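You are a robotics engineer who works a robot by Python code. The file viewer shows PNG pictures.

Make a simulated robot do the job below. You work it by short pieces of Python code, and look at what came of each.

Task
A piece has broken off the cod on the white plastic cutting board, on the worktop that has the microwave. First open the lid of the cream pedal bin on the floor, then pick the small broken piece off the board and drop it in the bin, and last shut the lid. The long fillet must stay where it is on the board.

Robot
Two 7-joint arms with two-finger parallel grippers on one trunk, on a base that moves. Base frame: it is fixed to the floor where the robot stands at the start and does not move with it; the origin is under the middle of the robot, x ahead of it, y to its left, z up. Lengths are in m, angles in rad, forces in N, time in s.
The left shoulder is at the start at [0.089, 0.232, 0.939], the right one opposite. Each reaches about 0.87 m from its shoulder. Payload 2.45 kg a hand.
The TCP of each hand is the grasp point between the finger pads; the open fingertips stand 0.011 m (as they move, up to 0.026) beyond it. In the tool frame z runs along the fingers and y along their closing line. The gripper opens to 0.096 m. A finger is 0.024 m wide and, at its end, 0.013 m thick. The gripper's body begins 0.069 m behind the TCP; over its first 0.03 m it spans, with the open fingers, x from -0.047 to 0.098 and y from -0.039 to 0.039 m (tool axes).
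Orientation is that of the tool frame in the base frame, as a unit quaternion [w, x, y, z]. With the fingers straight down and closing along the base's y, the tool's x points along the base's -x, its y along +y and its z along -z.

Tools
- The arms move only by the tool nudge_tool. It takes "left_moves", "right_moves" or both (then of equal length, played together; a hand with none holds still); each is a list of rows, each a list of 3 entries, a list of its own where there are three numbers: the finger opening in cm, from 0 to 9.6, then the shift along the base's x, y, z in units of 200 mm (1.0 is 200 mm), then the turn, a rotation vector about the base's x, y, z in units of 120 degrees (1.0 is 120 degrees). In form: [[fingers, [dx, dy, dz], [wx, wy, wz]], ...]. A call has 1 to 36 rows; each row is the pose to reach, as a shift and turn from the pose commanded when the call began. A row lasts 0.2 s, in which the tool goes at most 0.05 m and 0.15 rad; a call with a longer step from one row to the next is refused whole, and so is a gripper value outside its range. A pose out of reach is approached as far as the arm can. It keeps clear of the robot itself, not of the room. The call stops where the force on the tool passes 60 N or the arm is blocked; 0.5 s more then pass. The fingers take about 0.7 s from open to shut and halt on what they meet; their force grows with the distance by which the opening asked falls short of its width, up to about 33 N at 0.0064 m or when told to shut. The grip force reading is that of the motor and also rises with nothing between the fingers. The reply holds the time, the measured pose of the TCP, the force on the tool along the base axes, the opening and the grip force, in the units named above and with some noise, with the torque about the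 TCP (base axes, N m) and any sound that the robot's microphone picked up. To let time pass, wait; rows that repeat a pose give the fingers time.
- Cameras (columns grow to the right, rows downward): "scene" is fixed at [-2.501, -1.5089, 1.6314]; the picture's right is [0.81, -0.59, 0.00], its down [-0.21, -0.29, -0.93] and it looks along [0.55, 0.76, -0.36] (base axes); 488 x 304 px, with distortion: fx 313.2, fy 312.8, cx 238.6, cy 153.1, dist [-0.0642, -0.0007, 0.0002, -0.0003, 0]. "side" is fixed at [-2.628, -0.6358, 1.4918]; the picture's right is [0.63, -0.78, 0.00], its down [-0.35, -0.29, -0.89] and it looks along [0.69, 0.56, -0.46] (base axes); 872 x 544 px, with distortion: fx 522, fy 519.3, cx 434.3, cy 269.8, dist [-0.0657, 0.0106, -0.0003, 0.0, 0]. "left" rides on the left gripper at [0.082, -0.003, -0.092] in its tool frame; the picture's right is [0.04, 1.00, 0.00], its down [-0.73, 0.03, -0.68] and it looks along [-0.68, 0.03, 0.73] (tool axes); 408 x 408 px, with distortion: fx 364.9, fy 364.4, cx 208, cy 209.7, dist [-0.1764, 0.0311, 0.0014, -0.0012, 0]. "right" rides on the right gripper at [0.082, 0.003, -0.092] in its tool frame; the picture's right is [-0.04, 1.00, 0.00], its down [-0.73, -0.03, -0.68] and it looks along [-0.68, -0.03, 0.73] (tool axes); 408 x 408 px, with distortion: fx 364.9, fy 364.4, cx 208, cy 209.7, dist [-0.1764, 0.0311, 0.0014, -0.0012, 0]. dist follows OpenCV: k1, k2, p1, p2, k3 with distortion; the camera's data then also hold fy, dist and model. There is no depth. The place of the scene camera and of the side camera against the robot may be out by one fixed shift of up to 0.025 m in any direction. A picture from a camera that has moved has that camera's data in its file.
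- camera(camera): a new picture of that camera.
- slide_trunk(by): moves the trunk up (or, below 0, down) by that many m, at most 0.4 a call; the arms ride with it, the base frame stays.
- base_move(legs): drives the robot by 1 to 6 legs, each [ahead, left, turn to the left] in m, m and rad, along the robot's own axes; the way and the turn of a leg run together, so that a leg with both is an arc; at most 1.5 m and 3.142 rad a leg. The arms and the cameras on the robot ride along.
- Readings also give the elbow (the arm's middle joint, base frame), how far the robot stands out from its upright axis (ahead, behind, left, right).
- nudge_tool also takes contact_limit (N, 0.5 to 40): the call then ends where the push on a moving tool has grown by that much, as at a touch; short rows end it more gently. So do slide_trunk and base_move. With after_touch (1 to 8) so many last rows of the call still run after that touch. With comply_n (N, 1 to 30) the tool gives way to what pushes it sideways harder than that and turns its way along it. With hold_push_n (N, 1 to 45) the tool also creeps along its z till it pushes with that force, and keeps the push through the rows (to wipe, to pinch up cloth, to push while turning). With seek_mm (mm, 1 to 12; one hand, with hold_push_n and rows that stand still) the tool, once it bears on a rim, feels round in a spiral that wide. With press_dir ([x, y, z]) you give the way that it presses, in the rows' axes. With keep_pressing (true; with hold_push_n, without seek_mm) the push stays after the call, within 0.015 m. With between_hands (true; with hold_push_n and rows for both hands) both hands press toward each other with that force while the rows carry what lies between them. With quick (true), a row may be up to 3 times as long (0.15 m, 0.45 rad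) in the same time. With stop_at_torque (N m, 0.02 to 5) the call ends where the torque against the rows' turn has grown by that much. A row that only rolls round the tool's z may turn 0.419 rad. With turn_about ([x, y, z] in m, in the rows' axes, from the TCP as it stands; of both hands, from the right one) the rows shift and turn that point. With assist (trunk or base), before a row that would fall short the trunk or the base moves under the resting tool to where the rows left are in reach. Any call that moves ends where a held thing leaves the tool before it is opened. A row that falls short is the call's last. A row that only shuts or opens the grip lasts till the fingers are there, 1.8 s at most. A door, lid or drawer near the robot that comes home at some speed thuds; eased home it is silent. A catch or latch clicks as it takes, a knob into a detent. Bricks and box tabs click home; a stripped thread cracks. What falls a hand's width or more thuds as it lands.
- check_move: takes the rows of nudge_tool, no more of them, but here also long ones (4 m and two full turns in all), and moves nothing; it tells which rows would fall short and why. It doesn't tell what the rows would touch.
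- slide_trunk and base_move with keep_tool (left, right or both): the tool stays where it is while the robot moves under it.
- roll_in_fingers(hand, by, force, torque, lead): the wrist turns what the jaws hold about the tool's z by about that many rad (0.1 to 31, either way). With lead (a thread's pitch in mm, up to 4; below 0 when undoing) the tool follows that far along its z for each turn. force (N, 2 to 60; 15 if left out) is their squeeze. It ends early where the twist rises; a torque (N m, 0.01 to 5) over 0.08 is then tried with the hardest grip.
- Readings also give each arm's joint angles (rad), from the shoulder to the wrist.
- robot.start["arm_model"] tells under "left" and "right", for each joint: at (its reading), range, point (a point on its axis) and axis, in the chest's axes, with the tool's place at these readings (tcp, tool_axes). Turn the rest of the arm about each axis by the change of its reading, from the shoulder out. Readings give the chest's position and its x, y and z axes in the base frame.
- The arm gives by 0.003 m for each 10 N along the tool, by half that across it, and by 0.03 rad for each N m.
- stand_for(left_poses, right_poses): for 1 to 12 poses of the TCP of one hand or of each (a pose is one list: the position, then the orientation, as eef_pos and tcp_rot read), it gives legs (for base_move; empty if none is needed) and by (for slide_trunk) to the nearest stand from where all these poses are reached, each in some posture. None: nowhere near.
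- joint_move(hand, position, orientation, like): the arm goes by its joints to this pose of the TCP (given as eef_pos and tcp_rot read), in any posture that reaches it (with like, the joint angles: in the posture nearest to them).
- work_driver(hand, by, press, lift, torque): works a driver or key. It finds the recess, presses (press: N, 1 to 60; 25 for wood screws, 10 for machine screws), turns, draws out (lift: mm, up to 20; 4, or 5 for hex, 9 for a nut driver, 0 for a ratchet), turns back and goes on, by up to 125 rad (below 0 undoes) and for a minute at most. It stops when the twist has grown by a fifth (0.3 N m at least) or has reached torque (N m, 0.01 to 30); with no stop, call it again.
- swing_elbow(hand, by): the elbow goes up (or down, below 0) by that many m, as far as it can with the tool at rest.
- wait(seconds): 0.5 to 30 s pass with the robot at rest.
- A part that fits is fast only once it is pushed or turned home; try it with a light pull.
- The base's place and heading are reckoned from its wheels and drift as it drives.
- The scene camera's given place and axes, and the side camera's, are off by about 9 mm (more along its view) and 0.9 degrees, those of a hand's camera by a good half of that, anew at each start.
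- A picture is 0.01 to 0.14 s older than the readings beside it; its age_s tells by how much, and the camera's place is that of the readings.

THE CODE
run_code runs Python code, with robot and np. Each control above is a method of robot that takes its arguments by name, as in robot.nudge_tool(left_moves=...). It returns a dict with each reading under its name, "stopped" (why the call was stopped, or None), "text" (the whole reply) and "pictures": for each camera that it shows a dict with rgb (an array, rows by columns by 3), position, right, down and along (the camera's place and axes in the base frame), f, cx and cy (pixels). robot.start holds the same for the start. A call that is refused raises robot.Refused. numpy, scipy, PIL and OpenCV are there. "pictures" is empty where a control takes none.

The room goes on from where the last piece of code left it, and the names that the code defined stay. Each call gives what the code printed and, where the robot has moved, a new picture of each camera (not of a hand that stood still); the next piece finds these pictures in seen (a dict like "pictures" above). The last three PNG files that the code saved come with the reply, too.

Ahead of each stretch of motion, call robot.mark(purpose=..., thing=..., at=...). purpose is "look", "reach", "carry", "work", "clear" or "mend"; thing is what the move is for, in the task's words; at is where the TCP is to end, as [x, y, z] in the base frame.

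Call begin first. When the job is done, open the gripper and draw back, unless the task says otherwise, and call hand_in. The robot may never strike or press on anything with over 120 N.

Request:
begin()

```text
The code runs in /workdir/runs/start0.
t: 0.0
left_eef_pos: [0.4504, 0.0385, 0.8262]
left_tcp_rot: [0.0, -0.001, 1.0, 0.001]
left_ft_force: [-1.2, -0.6, 0.8]
left_ft_torque: [0.0, -0.01, -0.01]
left_finger_gap: 0.0961
left_grasp_force: 0.1
left_joint angles: [1.749, 0.358, -1.096, 1.97, 1.585, -2.012, 1.581]
left_elbow: [0.4164, 0.3244, 0.8983]
right_eef_pos: [0.4772, -0.3832, 0.8437]
right_tcp_rot: [0.0, 0.0, 1.0, 0.0]
right_ft_force: [0.2, 0.5, 0.3]
right_ft_torque: [-0.05, -0.01, -0.01]
right_finger_gap: 0.0961
right_grasp_force: 0.1
right_joint angles: [1.625, 1.199, -0.867, 1.932, 1.623, -2.012, 0.707]
right_elbow: [0.2351, -0.5423, 0.919]
trunk travel left (down, up): [-0.113, 0.454]
robot x, y, heading: [-0.0025, -0.0005, 0.001]
stands out: [0.531, 0.296, 0.395, 0.623]
chest position: [0.076, -0.0014, 0.9451]
chest axes: [[0.941, 0.0007, -0.3385], [0.0, 1.0, 0.0021], [0.3385, -0.002, 0.9409]]
at 0 s; pictures: scene, right, left, side
```

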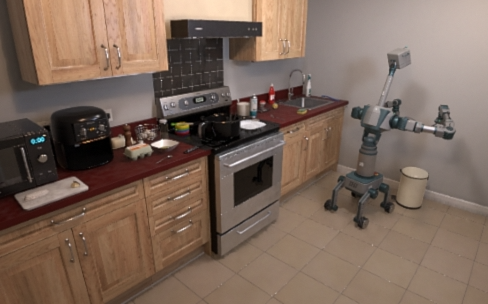

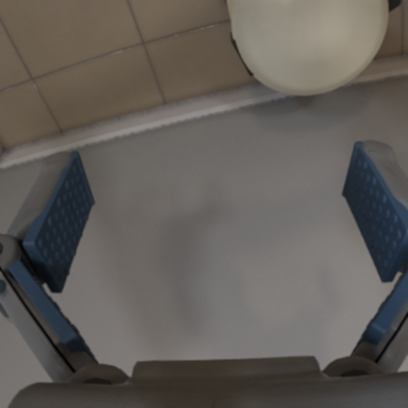

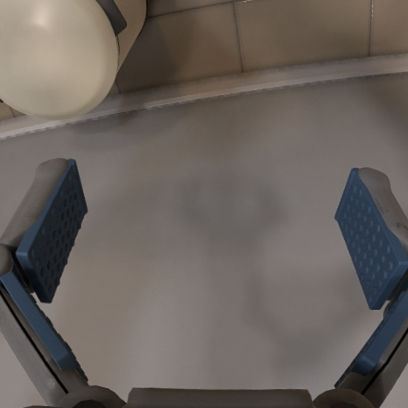

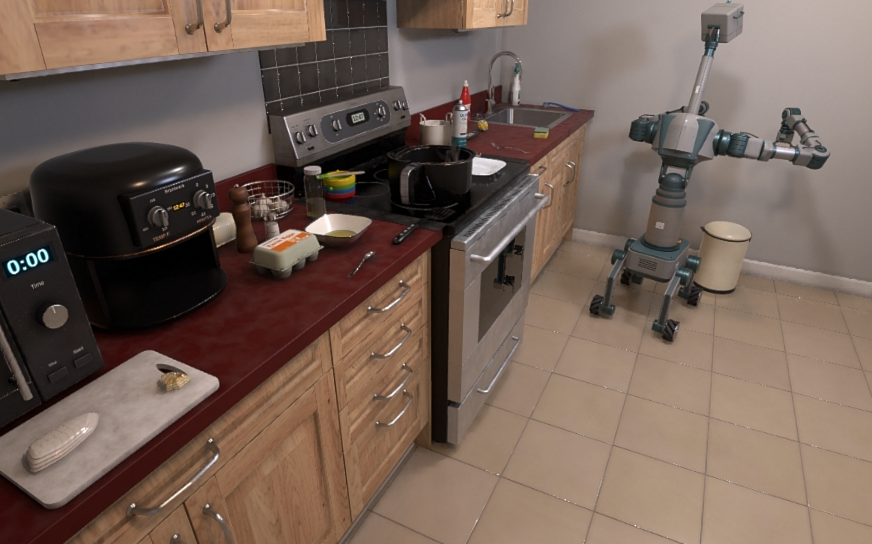

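```python
import cv2, json
from PIL import Image
S=robot.start
print(S.keys())
for k,v in S['pictures'].items():
    print(k,{a:(b if a!='rgb' else b.shape) for a,b in v.items()})
print(S['arm_model'])
def crop(p,box,sc,name):
    im=p['rgb'] if isinstance(p,dict) else p
    x0,y0,x1,y1=box
    c=cv2.resize(np.ascontiguousarray(im[y0:y1,x0:x1]),None,fx=sc,fy=sc,interpolation=cv2.INTER_CUBIC)
    Image.fromarray(c).save(name)
P=S['pictures']
crop(P['side'],(660,190,800,320),7,'a.png')
crop(P['side'],(0,320,260,520),4,'b.png')
crop(P['scene'],(370,140,450,220),10,'c.png')
```

```text
dict_keys(['stopped', 'text', 't', 'left_eef_pos', 'left_tcp_rot', 'left_ft_force', 'left_ft_torque', 'left_finger_gap', 'left_grasp_force', 'left_joint angles', 'left_elbow', 'right_eef_pos', 'right_tcp_rot', 'right_ft_force', 'right_ft_torque', 'right_finger_gap', 'right_grasp_force', 'right_joint angles', 'right_elbow', 'trunk travel left (down, up)', 'robot x, y, heading', 'stands out', 'chest position', 'chest axes', 'pictures', 'arm_model'])
scene {'position': array([-2.501 , -1.5089,  1.6314]), 'right': array([ 0.8103, -0.5861,  0.    ]), 'down': array([-0.2085, -0.2882, -0.9346]), 'along': array([ 0.5477,  0.7573, -0.3557]), 'f': 313.2, 'cx': 238.6, 'cy': 153.1, 'fy': 312.8, 'dist': array([-0.0642, -0.0007,  0.0002, -0.0003,  0.    ]), 'model': 'radial', 'age_s': 0.111, 'rgb': (304, 488, 3)}
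right {'position': array([ 0.3946, -0.3814,  0.9353]), 'right': array([ 3.810e-02,  9.993e-01, -3.000e-04]), 'down': array([ 0.7343, -0.0278,  0.6782]), 'along': array([ 0.6777, -0.0261, -0.7348]), 'f': 364.9, 'cx': 208.0, 'cy': 209.7, 'fy': 364.4, 'dist': array([-0.1764,  0.0311,  0.0014, -0.0012,  0.    ]), 'model': 'radial', 'age_s': 0.044, 'rgb': (408, 408, 3)}
left {'position': array([0.3695, 0.036 , 0.9169]), 'right': array([-0.0416,  0.9992,  0.0022]), 'down': array([0.734 , 0.0291, 0.6785]), 'along': array([ 0.6779,  0.0298, -0.7346]), 'f': 364.9, 'cx': 208.0, 'cy': 209.7, 'fy': 364.4, 'dist': array([-0.1764,  0.0311,  0.0014, -0.0012,  0.    ]), 'model': 'radial', 'age_s': 0.036, 'rgb': (408, 408, 3)}
side {'position': array([-2.628 , -0.6358,  1.4918]), 'right': array([ 0.6315, -0.7754,  0.    ]), 'down': array([-0.3533, -0.2877, -0.8902]), 'along': array([ 0.6902,  0.5621, -0.4556]), 'f': 522.0, 'cx': 434.3, 'cy': 269.8, 'fy': 519.3, 'dist': array([-0.0657,  0.0106, -0.0003,  0.    ,  0.    ]), 'model': 'radial', 'age_s': 0.045, 'rgb': (544, 872, 3)}
{'left': {'at': [1.74847, 0.35709, -1.09642, 1.971, 1.58476, -2.01254, 1.58074], 'range': [[-1.15192, 2.96706], [-0.40143, 2.56563], [-2.56563, 2.56563], [0.03491, 2.51327], [-2.86234, 2.86234], [-2.00713, 2.00713], [-3.00197, 3.00197]], 'point': [[0.0145, 0.1634, -0.0005], [0.0145, 0.2343, -0.0007], [0.1094, 0.2703, 0.0169], [0.3375, 0.3289, 0.0732], [0.3503, 0.2372, 0.1246], [0.3169, 0.0427, 0.211], [0.3358, 0.0426, 0.1594]], 'axis': [[-0.0007, -1.0, 0.002], [-0.1824, 0.0021, 0.9832], [-0.9215, -0.3492, -0.1702], [0.3189, -0.4299, -0.8447], [0.1548, 0.9029, -0.4011], [-0.9394, 0.0088, -0.3426], [-0.3426, 0.0025, 0.9395]], 'slides': [False, False, False, False, False, False, False], 'tcp': [0.3877, 0.0422, 0.0169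], 'tool_axes': [[-0.9395, -0.0011, -0.3426], [-0.0002, 1.0, -0.0027], [0.3426, -0.0025, -0.9395]]}, 'right': {'at': [1.62455, 1.19904, -0.8676, 1.93138, 1.62298, -2.01167, 0.70703], 'range': [[-1.15192, 2.96706], [-0.40143, 2.56563], [-2.56563, 2.56563], [0.03491, 2.51327], [-2.86234, 2.86234], [-2.00713, 2.00713], [-3.00197, 3.00197]], 'point': [[0.0142, -0.1595, 0.0001], [0.0142, -0.2304, 0.0003], [0.0515, -0.3264, 0.0027], [0.1588, -0.5418, 0.0292], [0.227, -0.5057, 0.1016], [0.3348, -0.3788, 0.2384], [0.3537, -0.3791, 0.1867]], 'axis': [[-0.0007, -1.0, 0.002], [0.0595, -0.002, -0.9982], [0.3619, -0.9319, 0.0234], [-0.647, -0.233, 0.726], [0.5003, 0.5888, 0.6348], [0.6083, -0.7608, 0.2262], [0.3437, -0.0044, -0.9391]], 'slides': [False, False, False, False, False, False, False], 'tcp': [0.4058, -0.3797, 0.0443], 'tool_axes': [[-0.9391, 0.0007, -0.3437], [0.0022, 1.0, -0.0039], [0.3437, -0.0044, -0.9391]]}}
at 0 s; pictures: a.png, b.png, c.png
```

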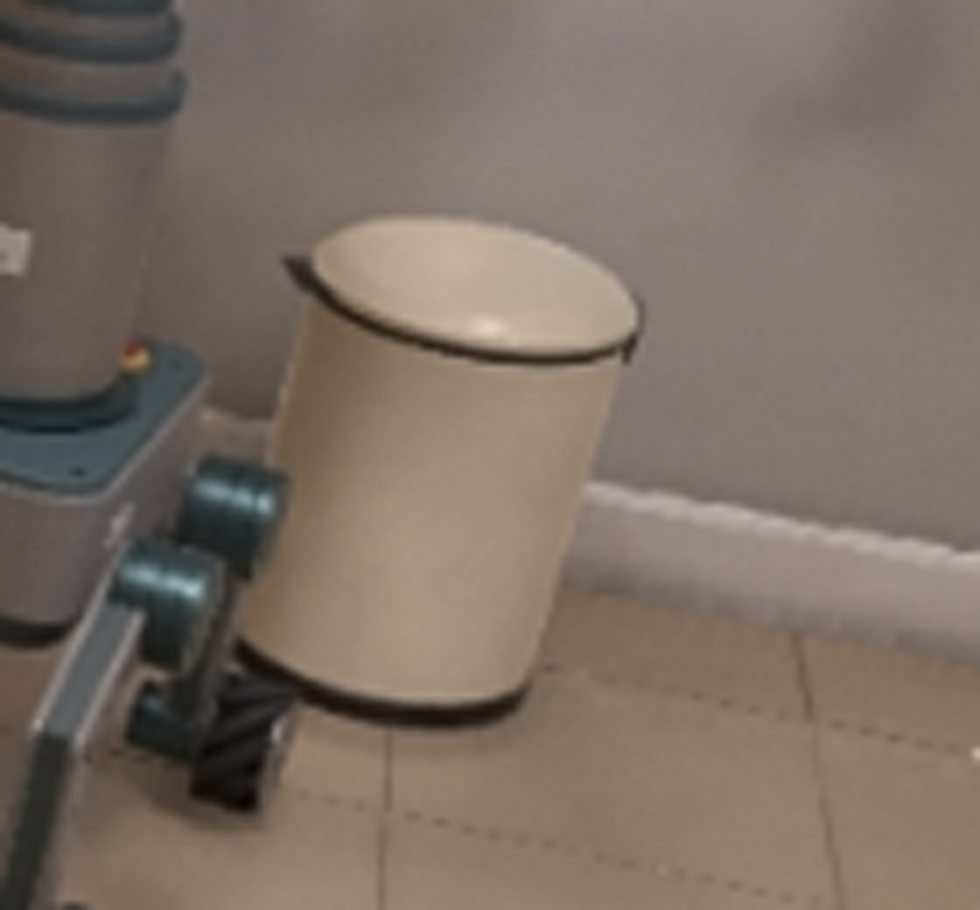

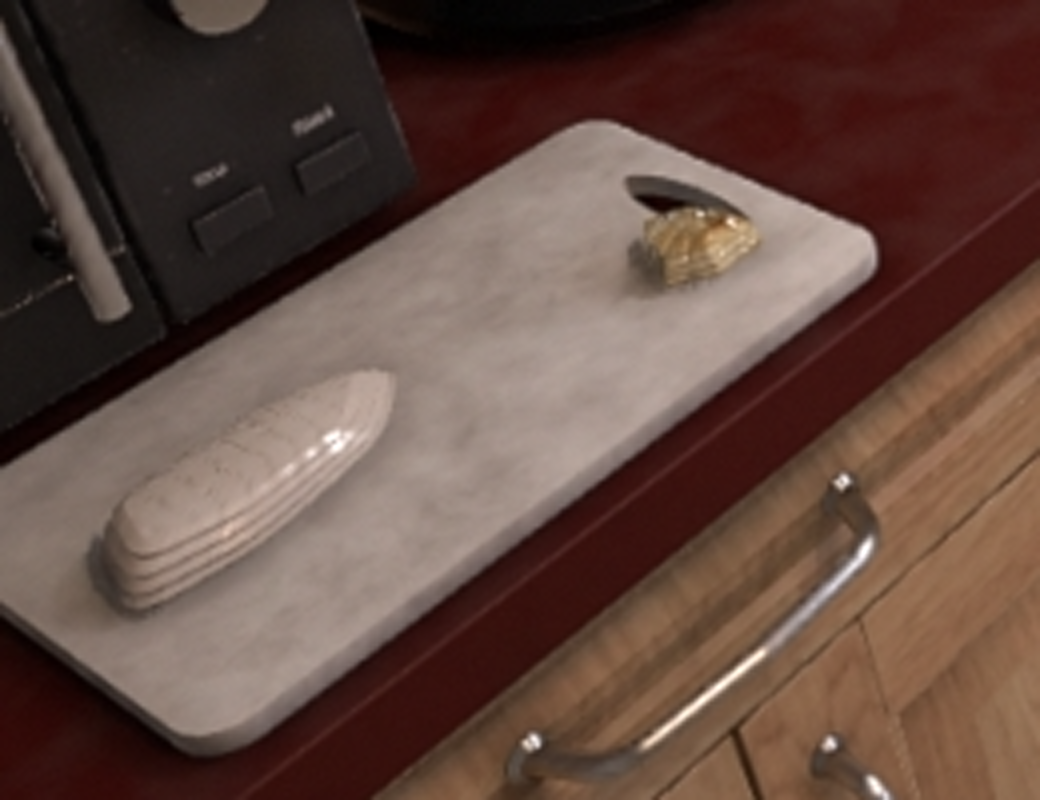

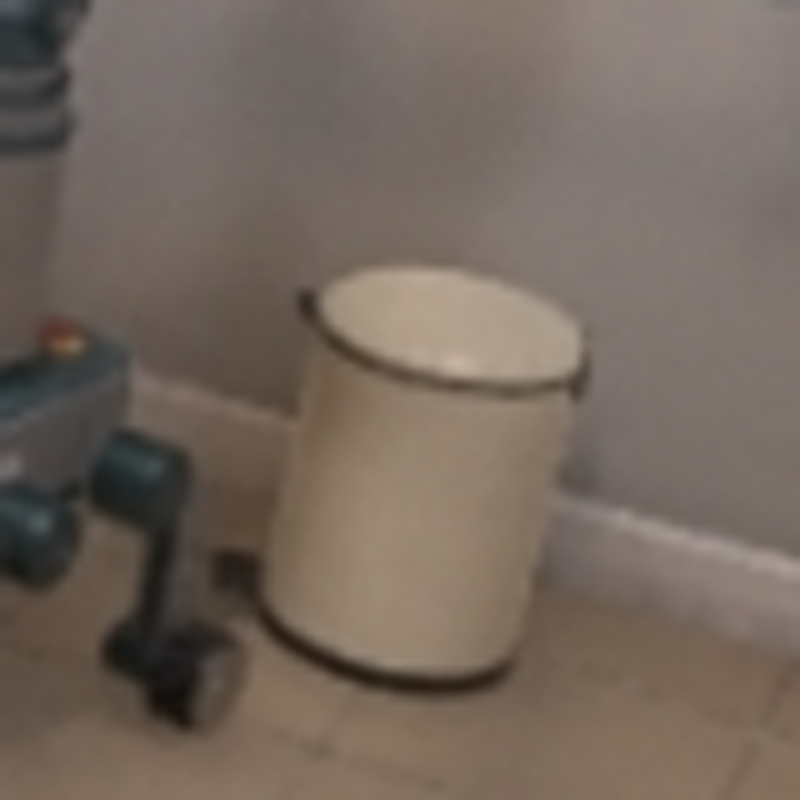

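```python
def K(p): return np.array([[p['f'],0,p['cx']],[0,p.get('fy',p['f']),p['cy']],[0,0,1]])
def Rm(p):
    R=np.array([p['right'],p['down'],p['along']]); u,s,vt=np.linalg.svd(R); return u@vt
def ray(p,u,v):
    n=cv2.undistortPoints(np.array([[[u,v]]],float),K(p),np.array(p['dist'],float))[0,0]
    d=Rm(p).T@np.array([n[0],n[1],1]); return np.array(p['position']),d/np.linalg.norm(d)
def onz(p,u,v,z):
    o,d=ray(p,u,v); return o+d*(z-o[2])/d[2]
def proj(p,X):
    X=np.atleast_2d(np.array(X,float)); Xc=(X-p['position'])@Rm(p).T
    return cv2.projectPoints(Xc,np.zeros(3),np.zeros(3),K(p),np.array(p['dist'],float))[0][:,0]
def tri(*obs):
    A=np.zeros((3,3));b=np.zeros(3);rs=[]
    for p,u,v in obs:
        o,d=ray(p,u,v);M=np.eye(3)-np.outer(d,d);A+=M;b+=M@o;rs.append((o,M))
    X=np.linalg.solve(A,b);return X,[float(np.linalg.norm(M@(X-o))) for o,M in rs]
def avgpic(name,n=8):
    ps=[robot.camera(camera=name)['pictures'][name] for i in range(n)]
    p=dict(ps[-1]);p['rgb']=np.mean([q['rgb'].astype(float) for q in ps],0).round().astype(np.uint8)
    for k in ('position','right','down','along'): p[k]=np.mean([q[k] for q in ps],0)
    return p
np.set_printoptions(precision=4,suppress=True)
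P0={k:avgpic(k) for k in P}
def gam(im,g=0.6): return ((im/255.)**g*255).astype(np.uint8)
crop(gam(P0['left']['rgb']),(0,0,200,150),5,'a.png')
crop(gam(P0['right']['rgb']),(208,0,408,150),5,'b.png')
crop(gam(P0['side']['rgb'],.8),(560,0,872,380),3,'c.png')
```

```text
at 0 s; pictures: a.png, b.png, c.png
```

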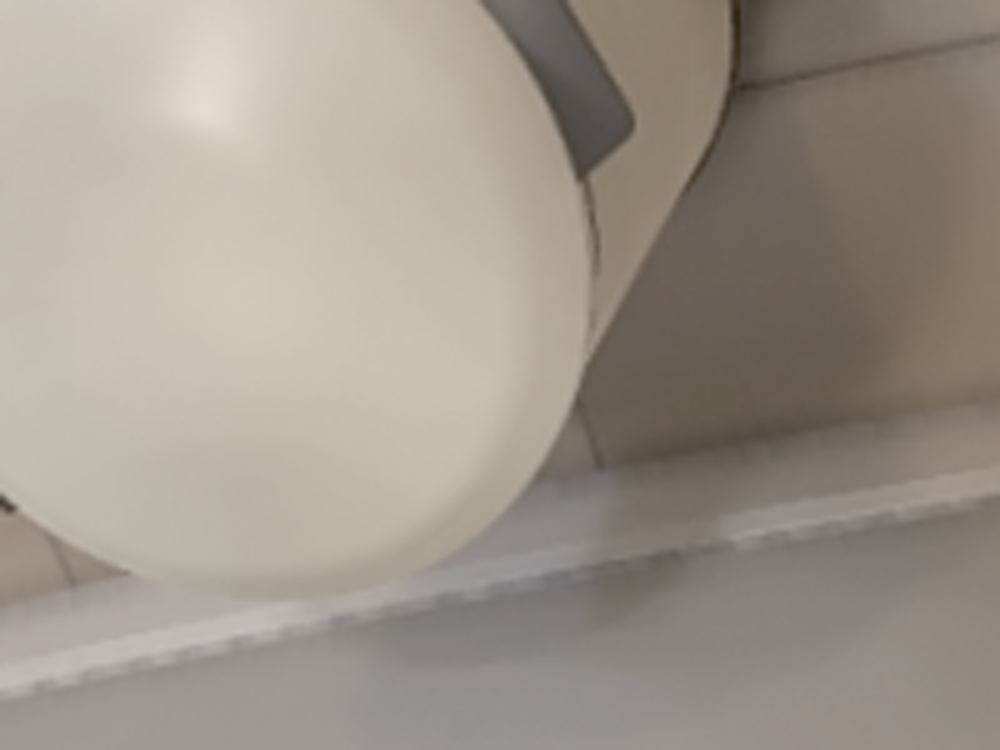

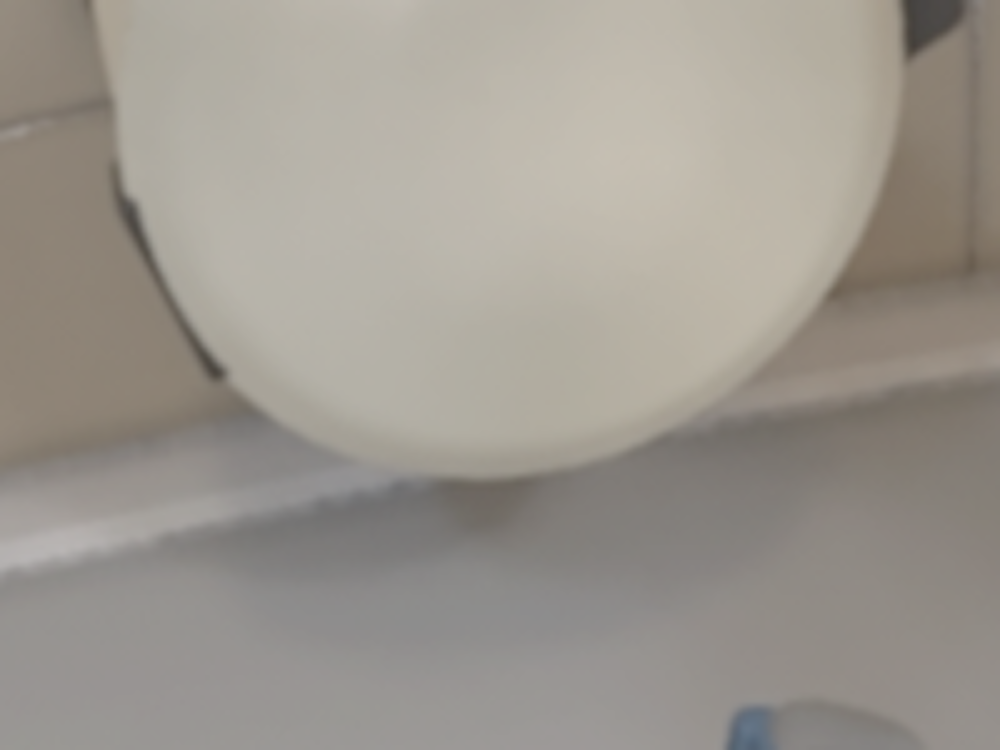

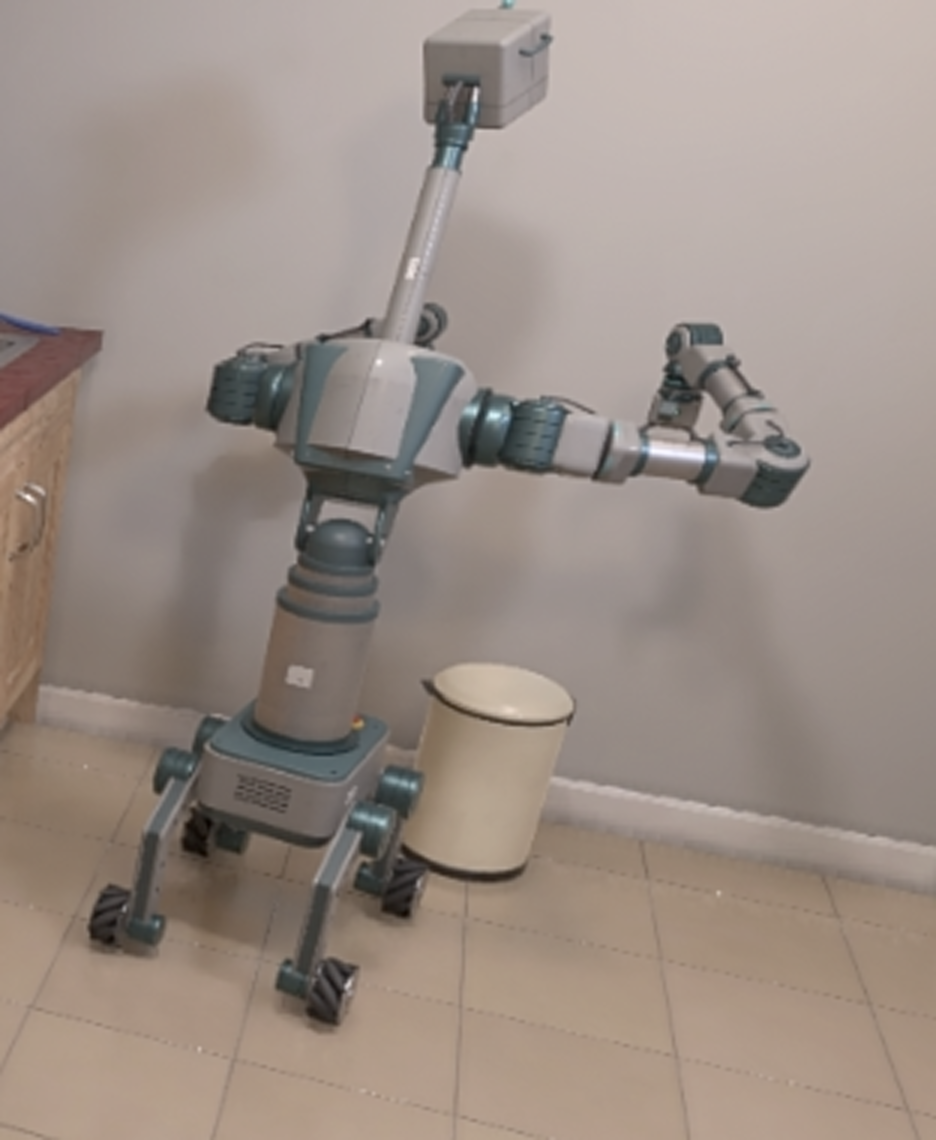

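```python
def px(box,sc,x,y): return box[0]+(x+.5)/sc-.5, box[1]+(y+.5)/sc-.5
L,Rr,Sd,Sc=P0['left'],P0['right'],P0['side'],P0['scene']
bl=(0,0);br=(208,0)
print('lip corner',tri((L,*px(bl,5,637,128)),(Rr,*px(br,5,965,20))))
print('lip junction',tri((L,*px(bl,5,582,178)),(Rr,*px(br,5,908,60))))
print('hinge end',tri((L,*px(bl,5,10,512)),(Rr,*px(br,5,215,380))))
from scipy.optimize import least_squares
eL=[(485,0),(540,85),(580,178),(592,270),(583,375),(535,480),(450,555),(380,585),(290,598),(200,594),(130,574),(60,541)]
eR=[(116,100),(135,200),(228,373),(320,440),(400,470),(480,479),(570,470),(680,428),(760,372),(830,290),(880,190),(903,80)]
def res(q):
    r=[]
    for p,b,e in((L,bl,eL),(Rr,br,eR)):
        for x,y in e:
            X=onz(p,*px(b,5,x,y),q[2]); r.append(np.hypot(X[0]-q[0],X[1]-q[1])-q[3])
    return r
s=least_squares(res,[.5,-.2,.4,.13]);print(s.x,np.round(s.fun,4))
zl=s.x[2]
for z in (zl,):
  print('hinge',onz(Rr,*px(br,5,215,380),z),onz(Rr,*px(br,5,122,205),z))
  print('lip',onz(L,*px(bl,5,637,128),z),onz(L,*px(bl,5,568,0),z),onz(L,*px(bl,5,582,178),z))
# wall base
print('wall',[onz(L,*px(bl,5,x,y),0) for x,y in((70,587),(605,468),(1000,402))],[onz(Rr,*px(br,5,x,y),0) for x,y in((0,470),(970,275))])
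print('side lip',proj(Sd,[s.x[:3]]),px((660,190),7,475,290),proj(Sc,[s.x[:3]]),px((370,140),10,450,335))
print('piece',tri((Sd,*px((0,320),4,700,245)),(Sc,76,185)))
crop(gam(Sc['rgb'],.8),(0,150,130,230),8,'a.png')
crop(gam(Sc['rgb'],.8),(0,0,488,304),2.5,'b.png')
crop(gam(Sd['rgb'],.8),(135,345,225,410),12,'c.png')
```

```text
lip corner (array([ 0.5159, -0.0797,  0.342 ]), [0.006400999878113445, 0.00640099987811349])
lip junction (array([ 0.5302, -0.0976,  0.3442]), [0.00695844709496882, 0.0069584470949690235])
hinge end (array([ 0.6428, -0.318 ,  0.3442]), [0.006954505435008536, 0.00695450543500876])
[ 0.5549 -0.2235  0.3447  0.1258] [-0.0009 -0.0008  0.0012  0.0016  0.0038  0.0058  0.0062  0.0063  0.0059
  0.0074  0.0074  0.0074  0.0032 -0.002  -0.0059 -0.0075 -0.0076 -0.0079
 -0.0072 -0.0062 -0.0049 -0.0038 -0.002   0.0005]
hinge [ 0.6351 -0.319   0.3447] [ 0.5747 -0.3501  0.3447]
lip [ 0.5217 -0.0789  0.3447] [ 0.4832 -0.0967  0.3447] [ 0.5373 -0.0971  0.3447]
wall [array([ 0.8689, -0.5084,  0.    ]), array([ 0.7962, -0.1802,  0.    ]), array([0.7532, 0.0321, 0.    ])] [array([ 0.8245, -0.3991,  0.    ]), array([0.7098, 0.1261, 0.    ])]
side lip [[727.0737 231.4939]] (727.4285714285714, 231.0) [[408.8181 172.3608]] (414.55, 173.05)
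piece (array([-2.3425,  0.2219,  0.8718]), [0.005867855243104191, 0.005867855243103958])
at 0 s; pictures: a.png, b.png, c.png
```

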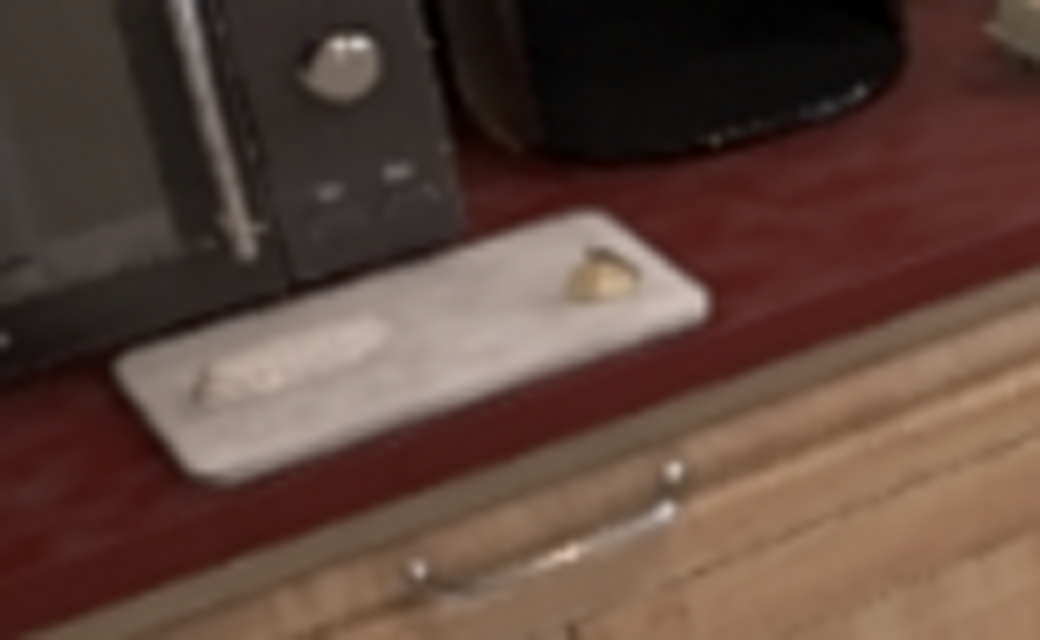

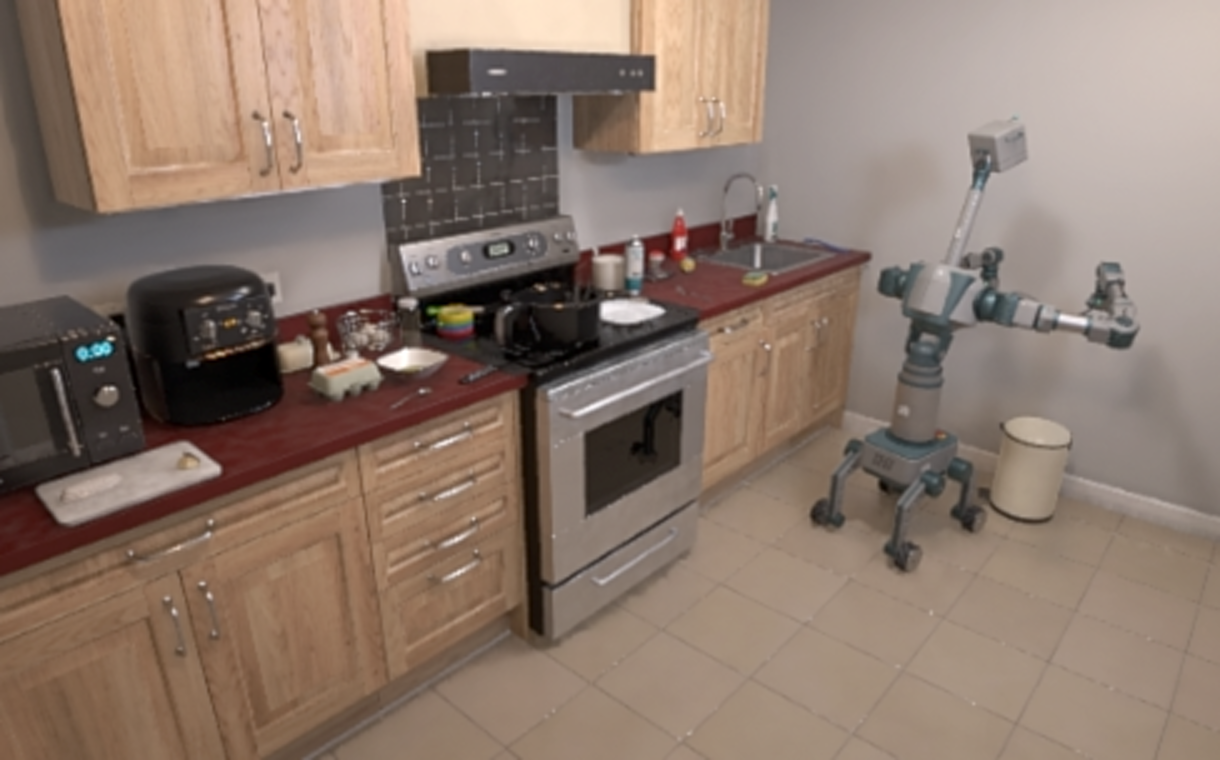

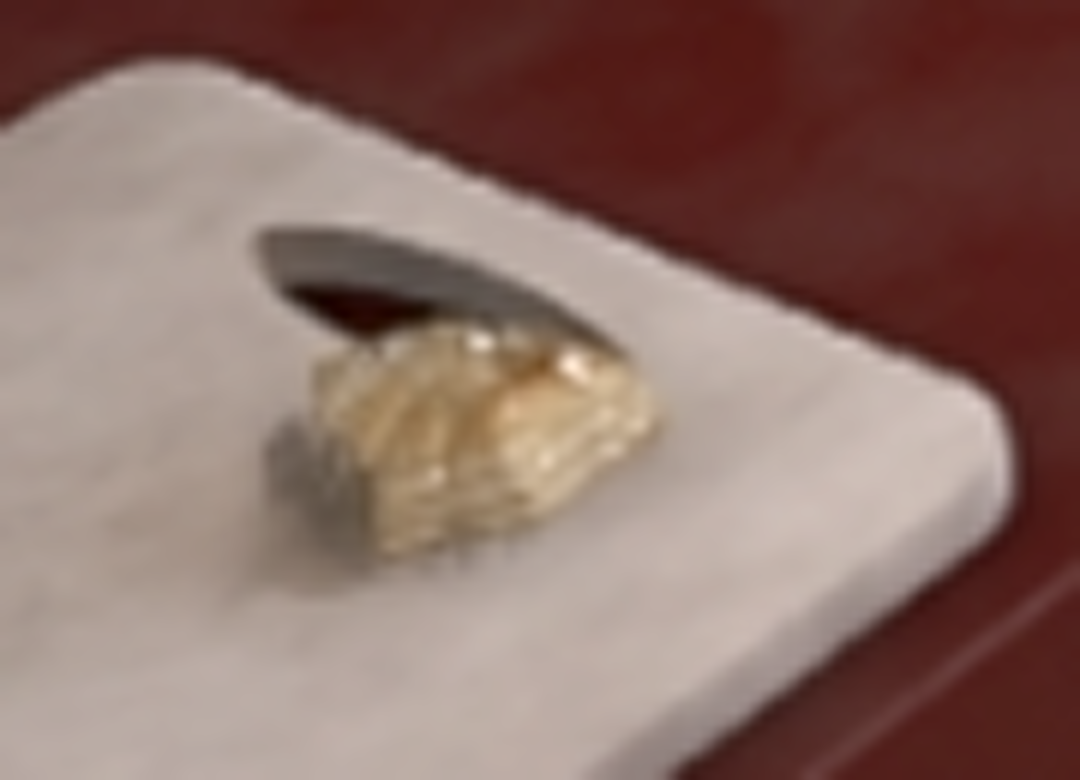

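```python
from scipy.spatial.transform import Rotation as Ro, Slerp
def q2R(q): return Ro.from_quat([q[1],q[2],q[3],q[0]]).as_matrix()
def R2q(R):
    q=Ro.from_matrix(R).as_quat(); return [q[3],q[0],q[1],q[2]]
def show(p,pts,box,sc,name,g=.7,lines=()):
    x0,y0,x1,y1=box
    c=cv2.resize(np.ascontiguousarray(gam(p['rgb'],g)[y0:y1,x0:x1]),None,fx=sc,fy=sc,interpolation=cv2.INTER_CUBIC)
    T=lambda uv:(int(round((uv[0]-x0+.5)*sc-.5)),int(round((uv[1]-y0+.5)*sc-.5)))
    if len(pts):
        for uv in proj(p,pts): cv2.circle(c,T(uv),3,(255,0,0),-1)
    for ln in lines:
        uv=proj(p,ln)
        for a,b in zip(uv[:-1],uv[1:]):
            if np.abs(np.r_[a,b]).max()<3000: cv2.line(c,T(a),T(b),(0,255,0),1)
    Image.fromarray(c).save(name)
for hnd,nm in(('left','a.png'),('right','b.png')):
    Rt=q2R(S[hnd+'_tcp_rot']);pt=np.array(S[hnd+'_eef_pos'])
    pts=[pt+Rt@np.array([sx*.012,sy*.048,z]) for sx in(-1,1) for sy in(-1,1) for z in(.011,-.03)]
    show(P0[hnd],pts,(0,100,408,408),3,nm)
    print(Rt.T@(P0[hnd]['position']-pt),Rm(P0[hnd])@Rt)
C=np.array([.555,-.2235,.342]);ya=np.radians(26)
f=np.array([-np.sin(ya),np.cos(ya),0]);h=np.array([np.cos(ya),np.sin(ya),0]);Z=np.array([0,0,1.])
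def Rtool(sl,f=f):
    a=np.radians(sl);z=-f*np.cos(a)-Z*np.sin(a);x=-np.cross(f,Z);return np.c_[x,np.cross(z,x),z]
H=C-.126*f
def lipat(th,r=.26): t=np.radians(th);return H+r*(f*np.cos(t)+Z*np.sin(t))
for s0,s1 in((0,100),(10,85),(15,75),(20,70),(30,50)):
    poses=[]
    for k in np.linspace(0,1,6):
        R=Rtool(s0+(s1-s0)*k);poses.append([*(lipat(105*k)-.025*R[:,2]),*R2q(R)])
    R=Rtool(s0);poses.append([*(lipat(0)-.08*R[:,2]),*R2q(R)])
    r=robot.stand_for(left_poses=[[float(x) for x in p] for p in poses]);print(s0,s1,r['text'])
```

```text
[ 0.0809 -0.0022 -0.0907] [[ 0.0396  0.9992 -0.0002]
 [-0.7341  0.029  -0.6785]
 [-0.6779  0.027   0.7346]]
[ 0.0826  0.0018 -0.0916] [[-0.0381  0.9993  0.0003]
 [-0.7343 -0.0278 -0.6782]
 [-0.6777 -0.0261  0.7348]]
0 100 legs: [[0.0, -0.15, 0.0], [0.0, 0.0, -0.524]]
by: -0.1
10 85 legs: [[0.075, -0.3, 0.0]]
by: -0.1
15 75 legs: [[0.075, -0.225, 0.0]]
by: -0.1
20 70 legs: [[0.075, -0.225, 0.0]]
by: -0.1
30 50 legs: [[0.15, -0.15, 0.0]]
by: 0.0
at 0 s; pictures: scene, side, a.png, b.png
```

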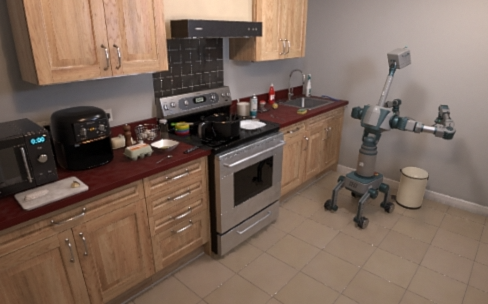

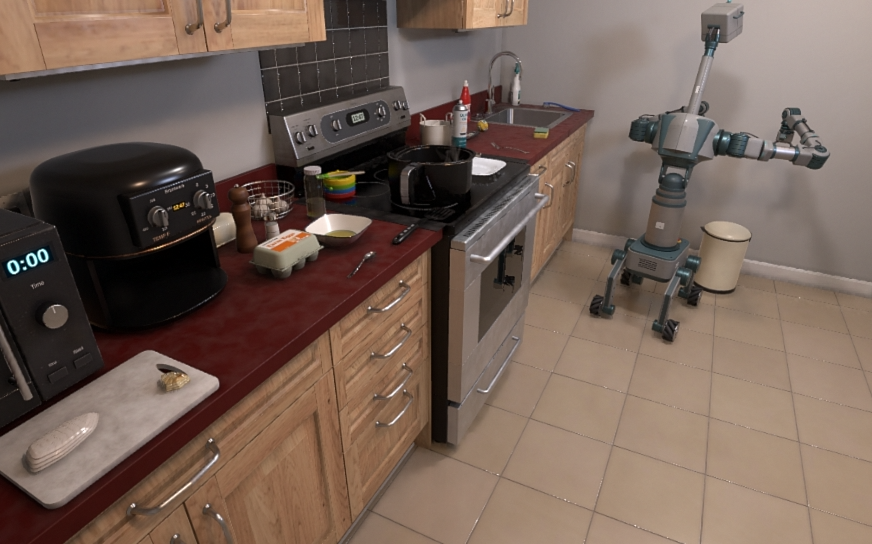

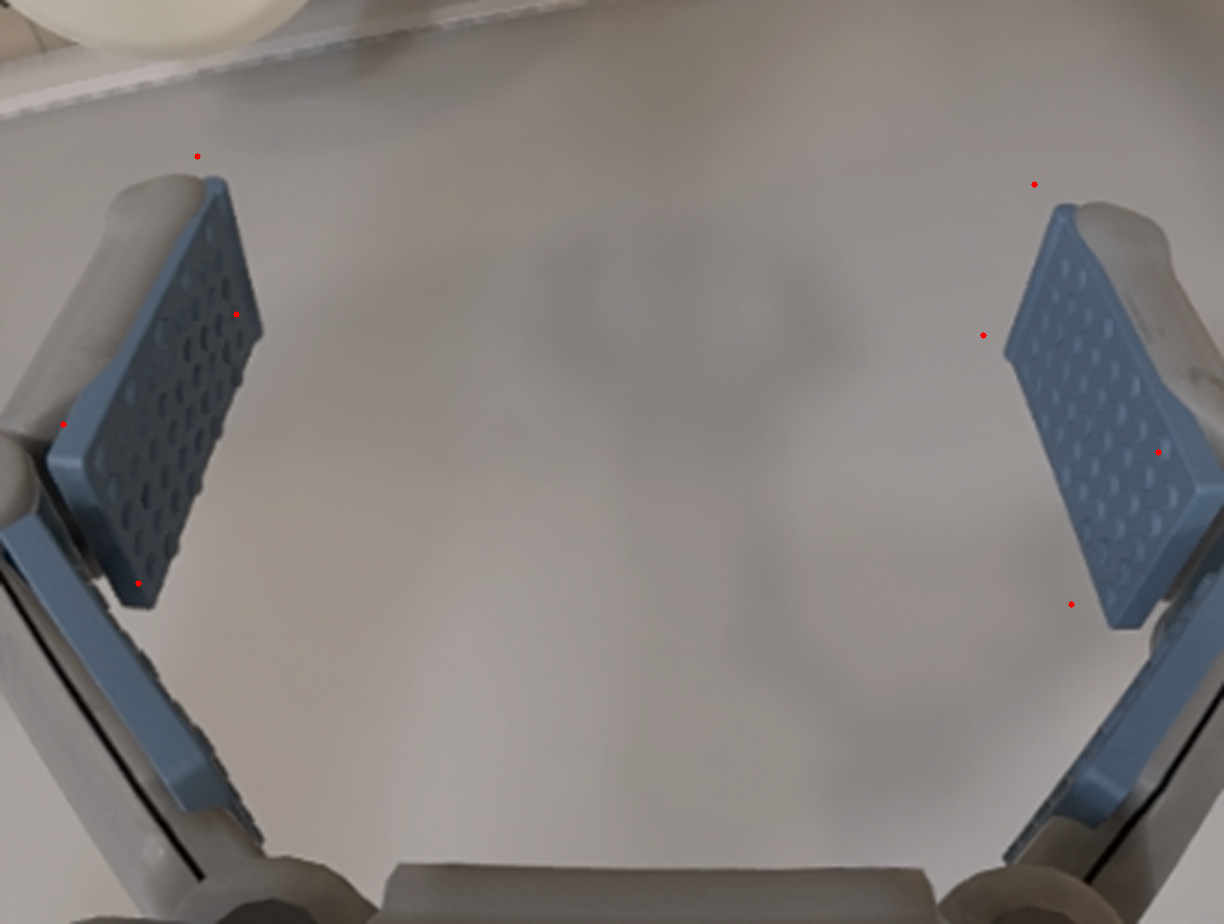

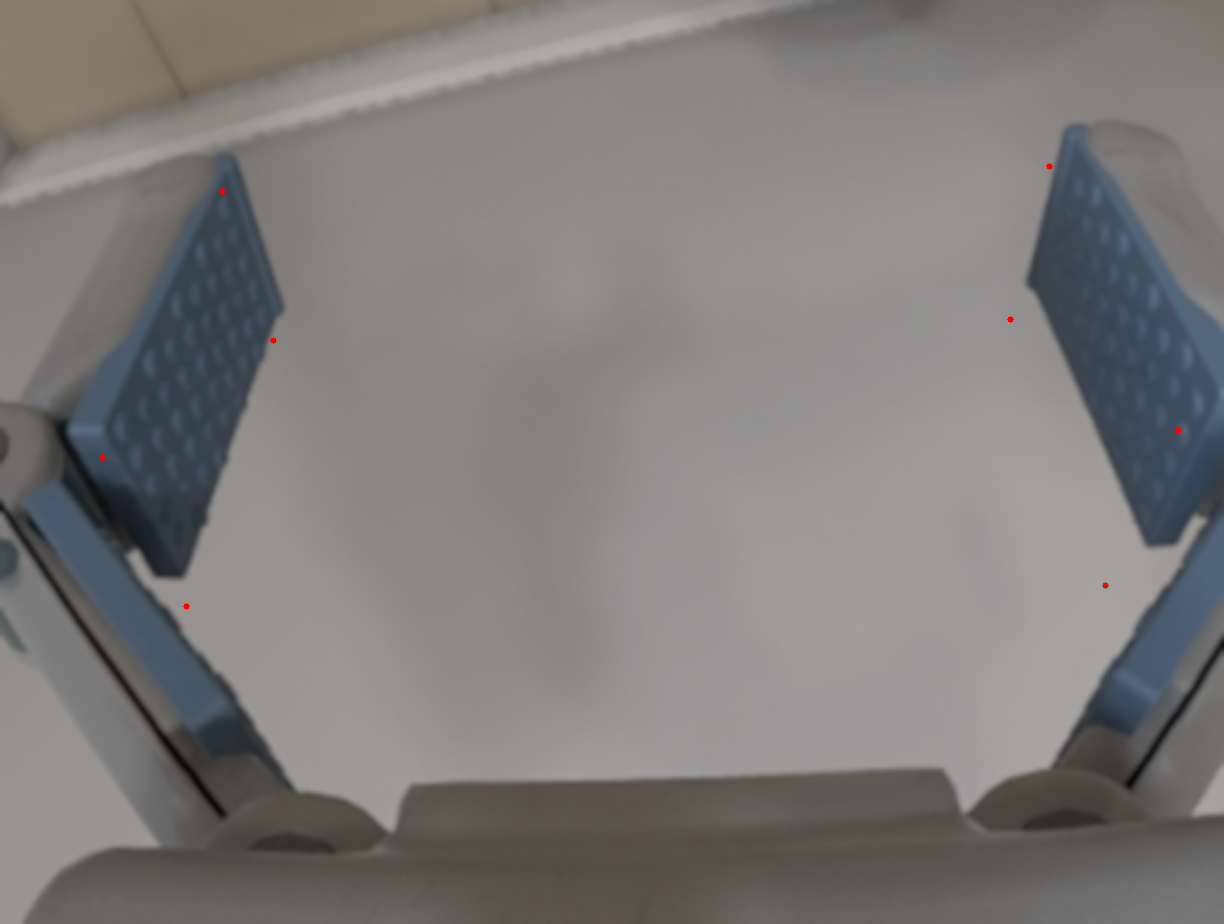

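```python
print('head',tri((Sd,722,22),(Sc,399,58)),tri((Sd,743,8),(Sc,409,50)))
def onplane(p,u,v,n,d0):
    o,d=ray(p,u,v);n=np.array(n,float);return o+d*(d0-o@n)/(d@n)
print(onplane(Sd,722,22,[0,1,0],0),onplane(Sd,743,8,[0,1,0],-.08),onplane(Sd,673,183,[0,1,0],0))
print('wheels',onz(Sd,694,297,.05),onz(Sd,671,331,.05),onz(Sd,596,305,.05),onz(Sd,626,277,.05))
NOM={}
for hnd in('left','right'):
    Rt=q2R(S[hnd+'_tcp_rot']);NOM[hnd]=(np.array([.082,-.003 if hnd=='left' else .003,-.092]),Rm(S['pictures'][hnd])@Rt)
rr=[robot.camera(camera='left') for i in range(3)]
print(rr[0].keys())
pad={'left':[(-1,1,1,224,181),(-1,-1,1,262,333),(-1,1,0,86,457),(-1,-1,0,153,607),(1,1,1,1057,208),(1,-1,1,1005,354),(1,1,0,1200,487),(1,-1,0,1112,627)],
'right':[(-1,1,1,234,157),(-1,-1,1,284,309),(-1,1,0,102,430),(-1,-1,0,184,575),(1,1,1,1065,128),(1,-1,1,1028,285),(1,-1,0,1148,545)]}
def corr(p,c):
    R=Rm(p);q=dict(p);q['position']=p['position']+R.T@c[:3];R2=Ro.from_rotvec(c[3:6]).as_matrix()@R
    q['right'],q['down'],q['along']=R2;return q
ties=[(px(bl,5,637,128),px(br,5,965,20)),(px(bl,5,582,178),px(br,5,908,60)),(px(bl,5,10,512),px(br,5,215,380))]
def toolcam(hnd):
    q=dict(P0[hnd]);q['position']=NOM[hnd][0];q['right'],q['down'],q['along']=NOM[hnd][1];return q
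def padres(x):
    r=[]
    for i,hnd in enumerate(('left','right')):
        c=x[6*i:6*i+6];q=corr(toolcam(hnd),c)
        for sy,sx,t,u,v in pad[hnd]:
            r+=list((proj(q,[sx*x[12],sy*x[15],x[13] if t else x[14]])[0]-px((0,100),3,u,v))/1.0)
        r+=list(c[:3]/.003)+list(c[3:]/.006)
    r+=[(x[12]-.0115)/.001,(x[13]-.0105)/.0007,(x[15]-.048)/.0005]
    return r
def res(x):
    r=padres(x)
    for a,b in ties: r.append(tri((corr(L,x[:6]),*a),(corr(Rr,x[6:12]),*b))[1][0]/.001)
    return r
s=least_squares(res,[0]*12+[.012,.011,-.03,.048],x_scale=.001);print(s.x,np.round(s.fun,1))
CAL={'left':s.x[:6],'right':s.x[6:12]};X0=s.x
Lc,Rc=corr(L,CAL['left']),corr(Rr,CAL['right'])
for a,b in ties: print(tri((Lc,*a),(Rc,*b)))
def res(q):
    r=[]
    for p,b,e in((Lc,bl,eL),(Rc,br,eR)):
        for x,y in e:
            X=onz(p,*px(b,5,x,y),q[2]); r.append(np.hypot(X[0]-q[0],X[1]-q[1])-q[3])
    return r
s=least_squares(res,[.5,-.2,.4,.13]);print(s.x,np.round(s.fun,4))
```

```text
head (array([0.4426, 0.0206, 1.45  ]), [0.0011529055553018864, 0.0011529055553020093]) (array([ 0.4477, -0.0604,  1.5215]), [0.0036133281389363844, 0.0036133281389365084])
[0.3452 0.     1.4524] [ 0.3455 -0.08    1.517 ] [0.0166 0.     0.7198]
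wheels [ 0.2114 -0.1927  0.05  ] [-0.2209 -0.1972  0.05  ] [-0.2183  0.2038  0.05  ] [0.2033 0.1983 0.05  ]
dict_keys(['stopped', 'text', 'taken', 'pictures'])
[-0.002   0.0002  0.0017 -0.0174  0.0026 -0.0001 -0.0027  0.0045  0.0017
 -0.0043  0.0027 -0.0058  0.0114  0.0105 -0.0316  0.0482] [-0.8 -0.3 -1.8 -1.2  0.8  0.5  1.3  0.9  1.3 -0.   1.8 -1.  -1.5 -0.4
 -1.   0.8 -0.7  0.1  0.6 -2.9  0.4 -0.  -1.1  0.5 -1.9 -1.1  1.2 -0.8
  1.2  1.1  1.4  0.   1.3 -1.7 -2.4  1.5 -0.9  1.5  0.6 -0.7  0.4 -1.
 -0.1  0.   0.5  0.3  0.3  0.6]
(array([ 0.5131, -0.0824,  0.3418]), [0.000299053381262622, 0.0002990533812627292])
(array([ 0.5275, -0.1003,  0.3435]), [0.000274134985164459, 0.00027413498516451387])
(array([ 0.6398, -0.3215,  0.341 ]), [0.000553019056269478, 0.0005530190562697595])
[ 0.5498 -0.2259  0.3438  0.1266] [ 0.     -0.0006  0.0004 -0.0002  0.0006  0.0011  0.0001 -0.0006 -0.0015
  0.      0.0004  0.001   0.0018 -0.0012 -0.001  -0.0008 -0.      0.0001
  0.0006  0.0006  0.0007 -0.0002 -0.0007 -0.0006]
at 0 s; pictures: none, as the robot has not moved
```

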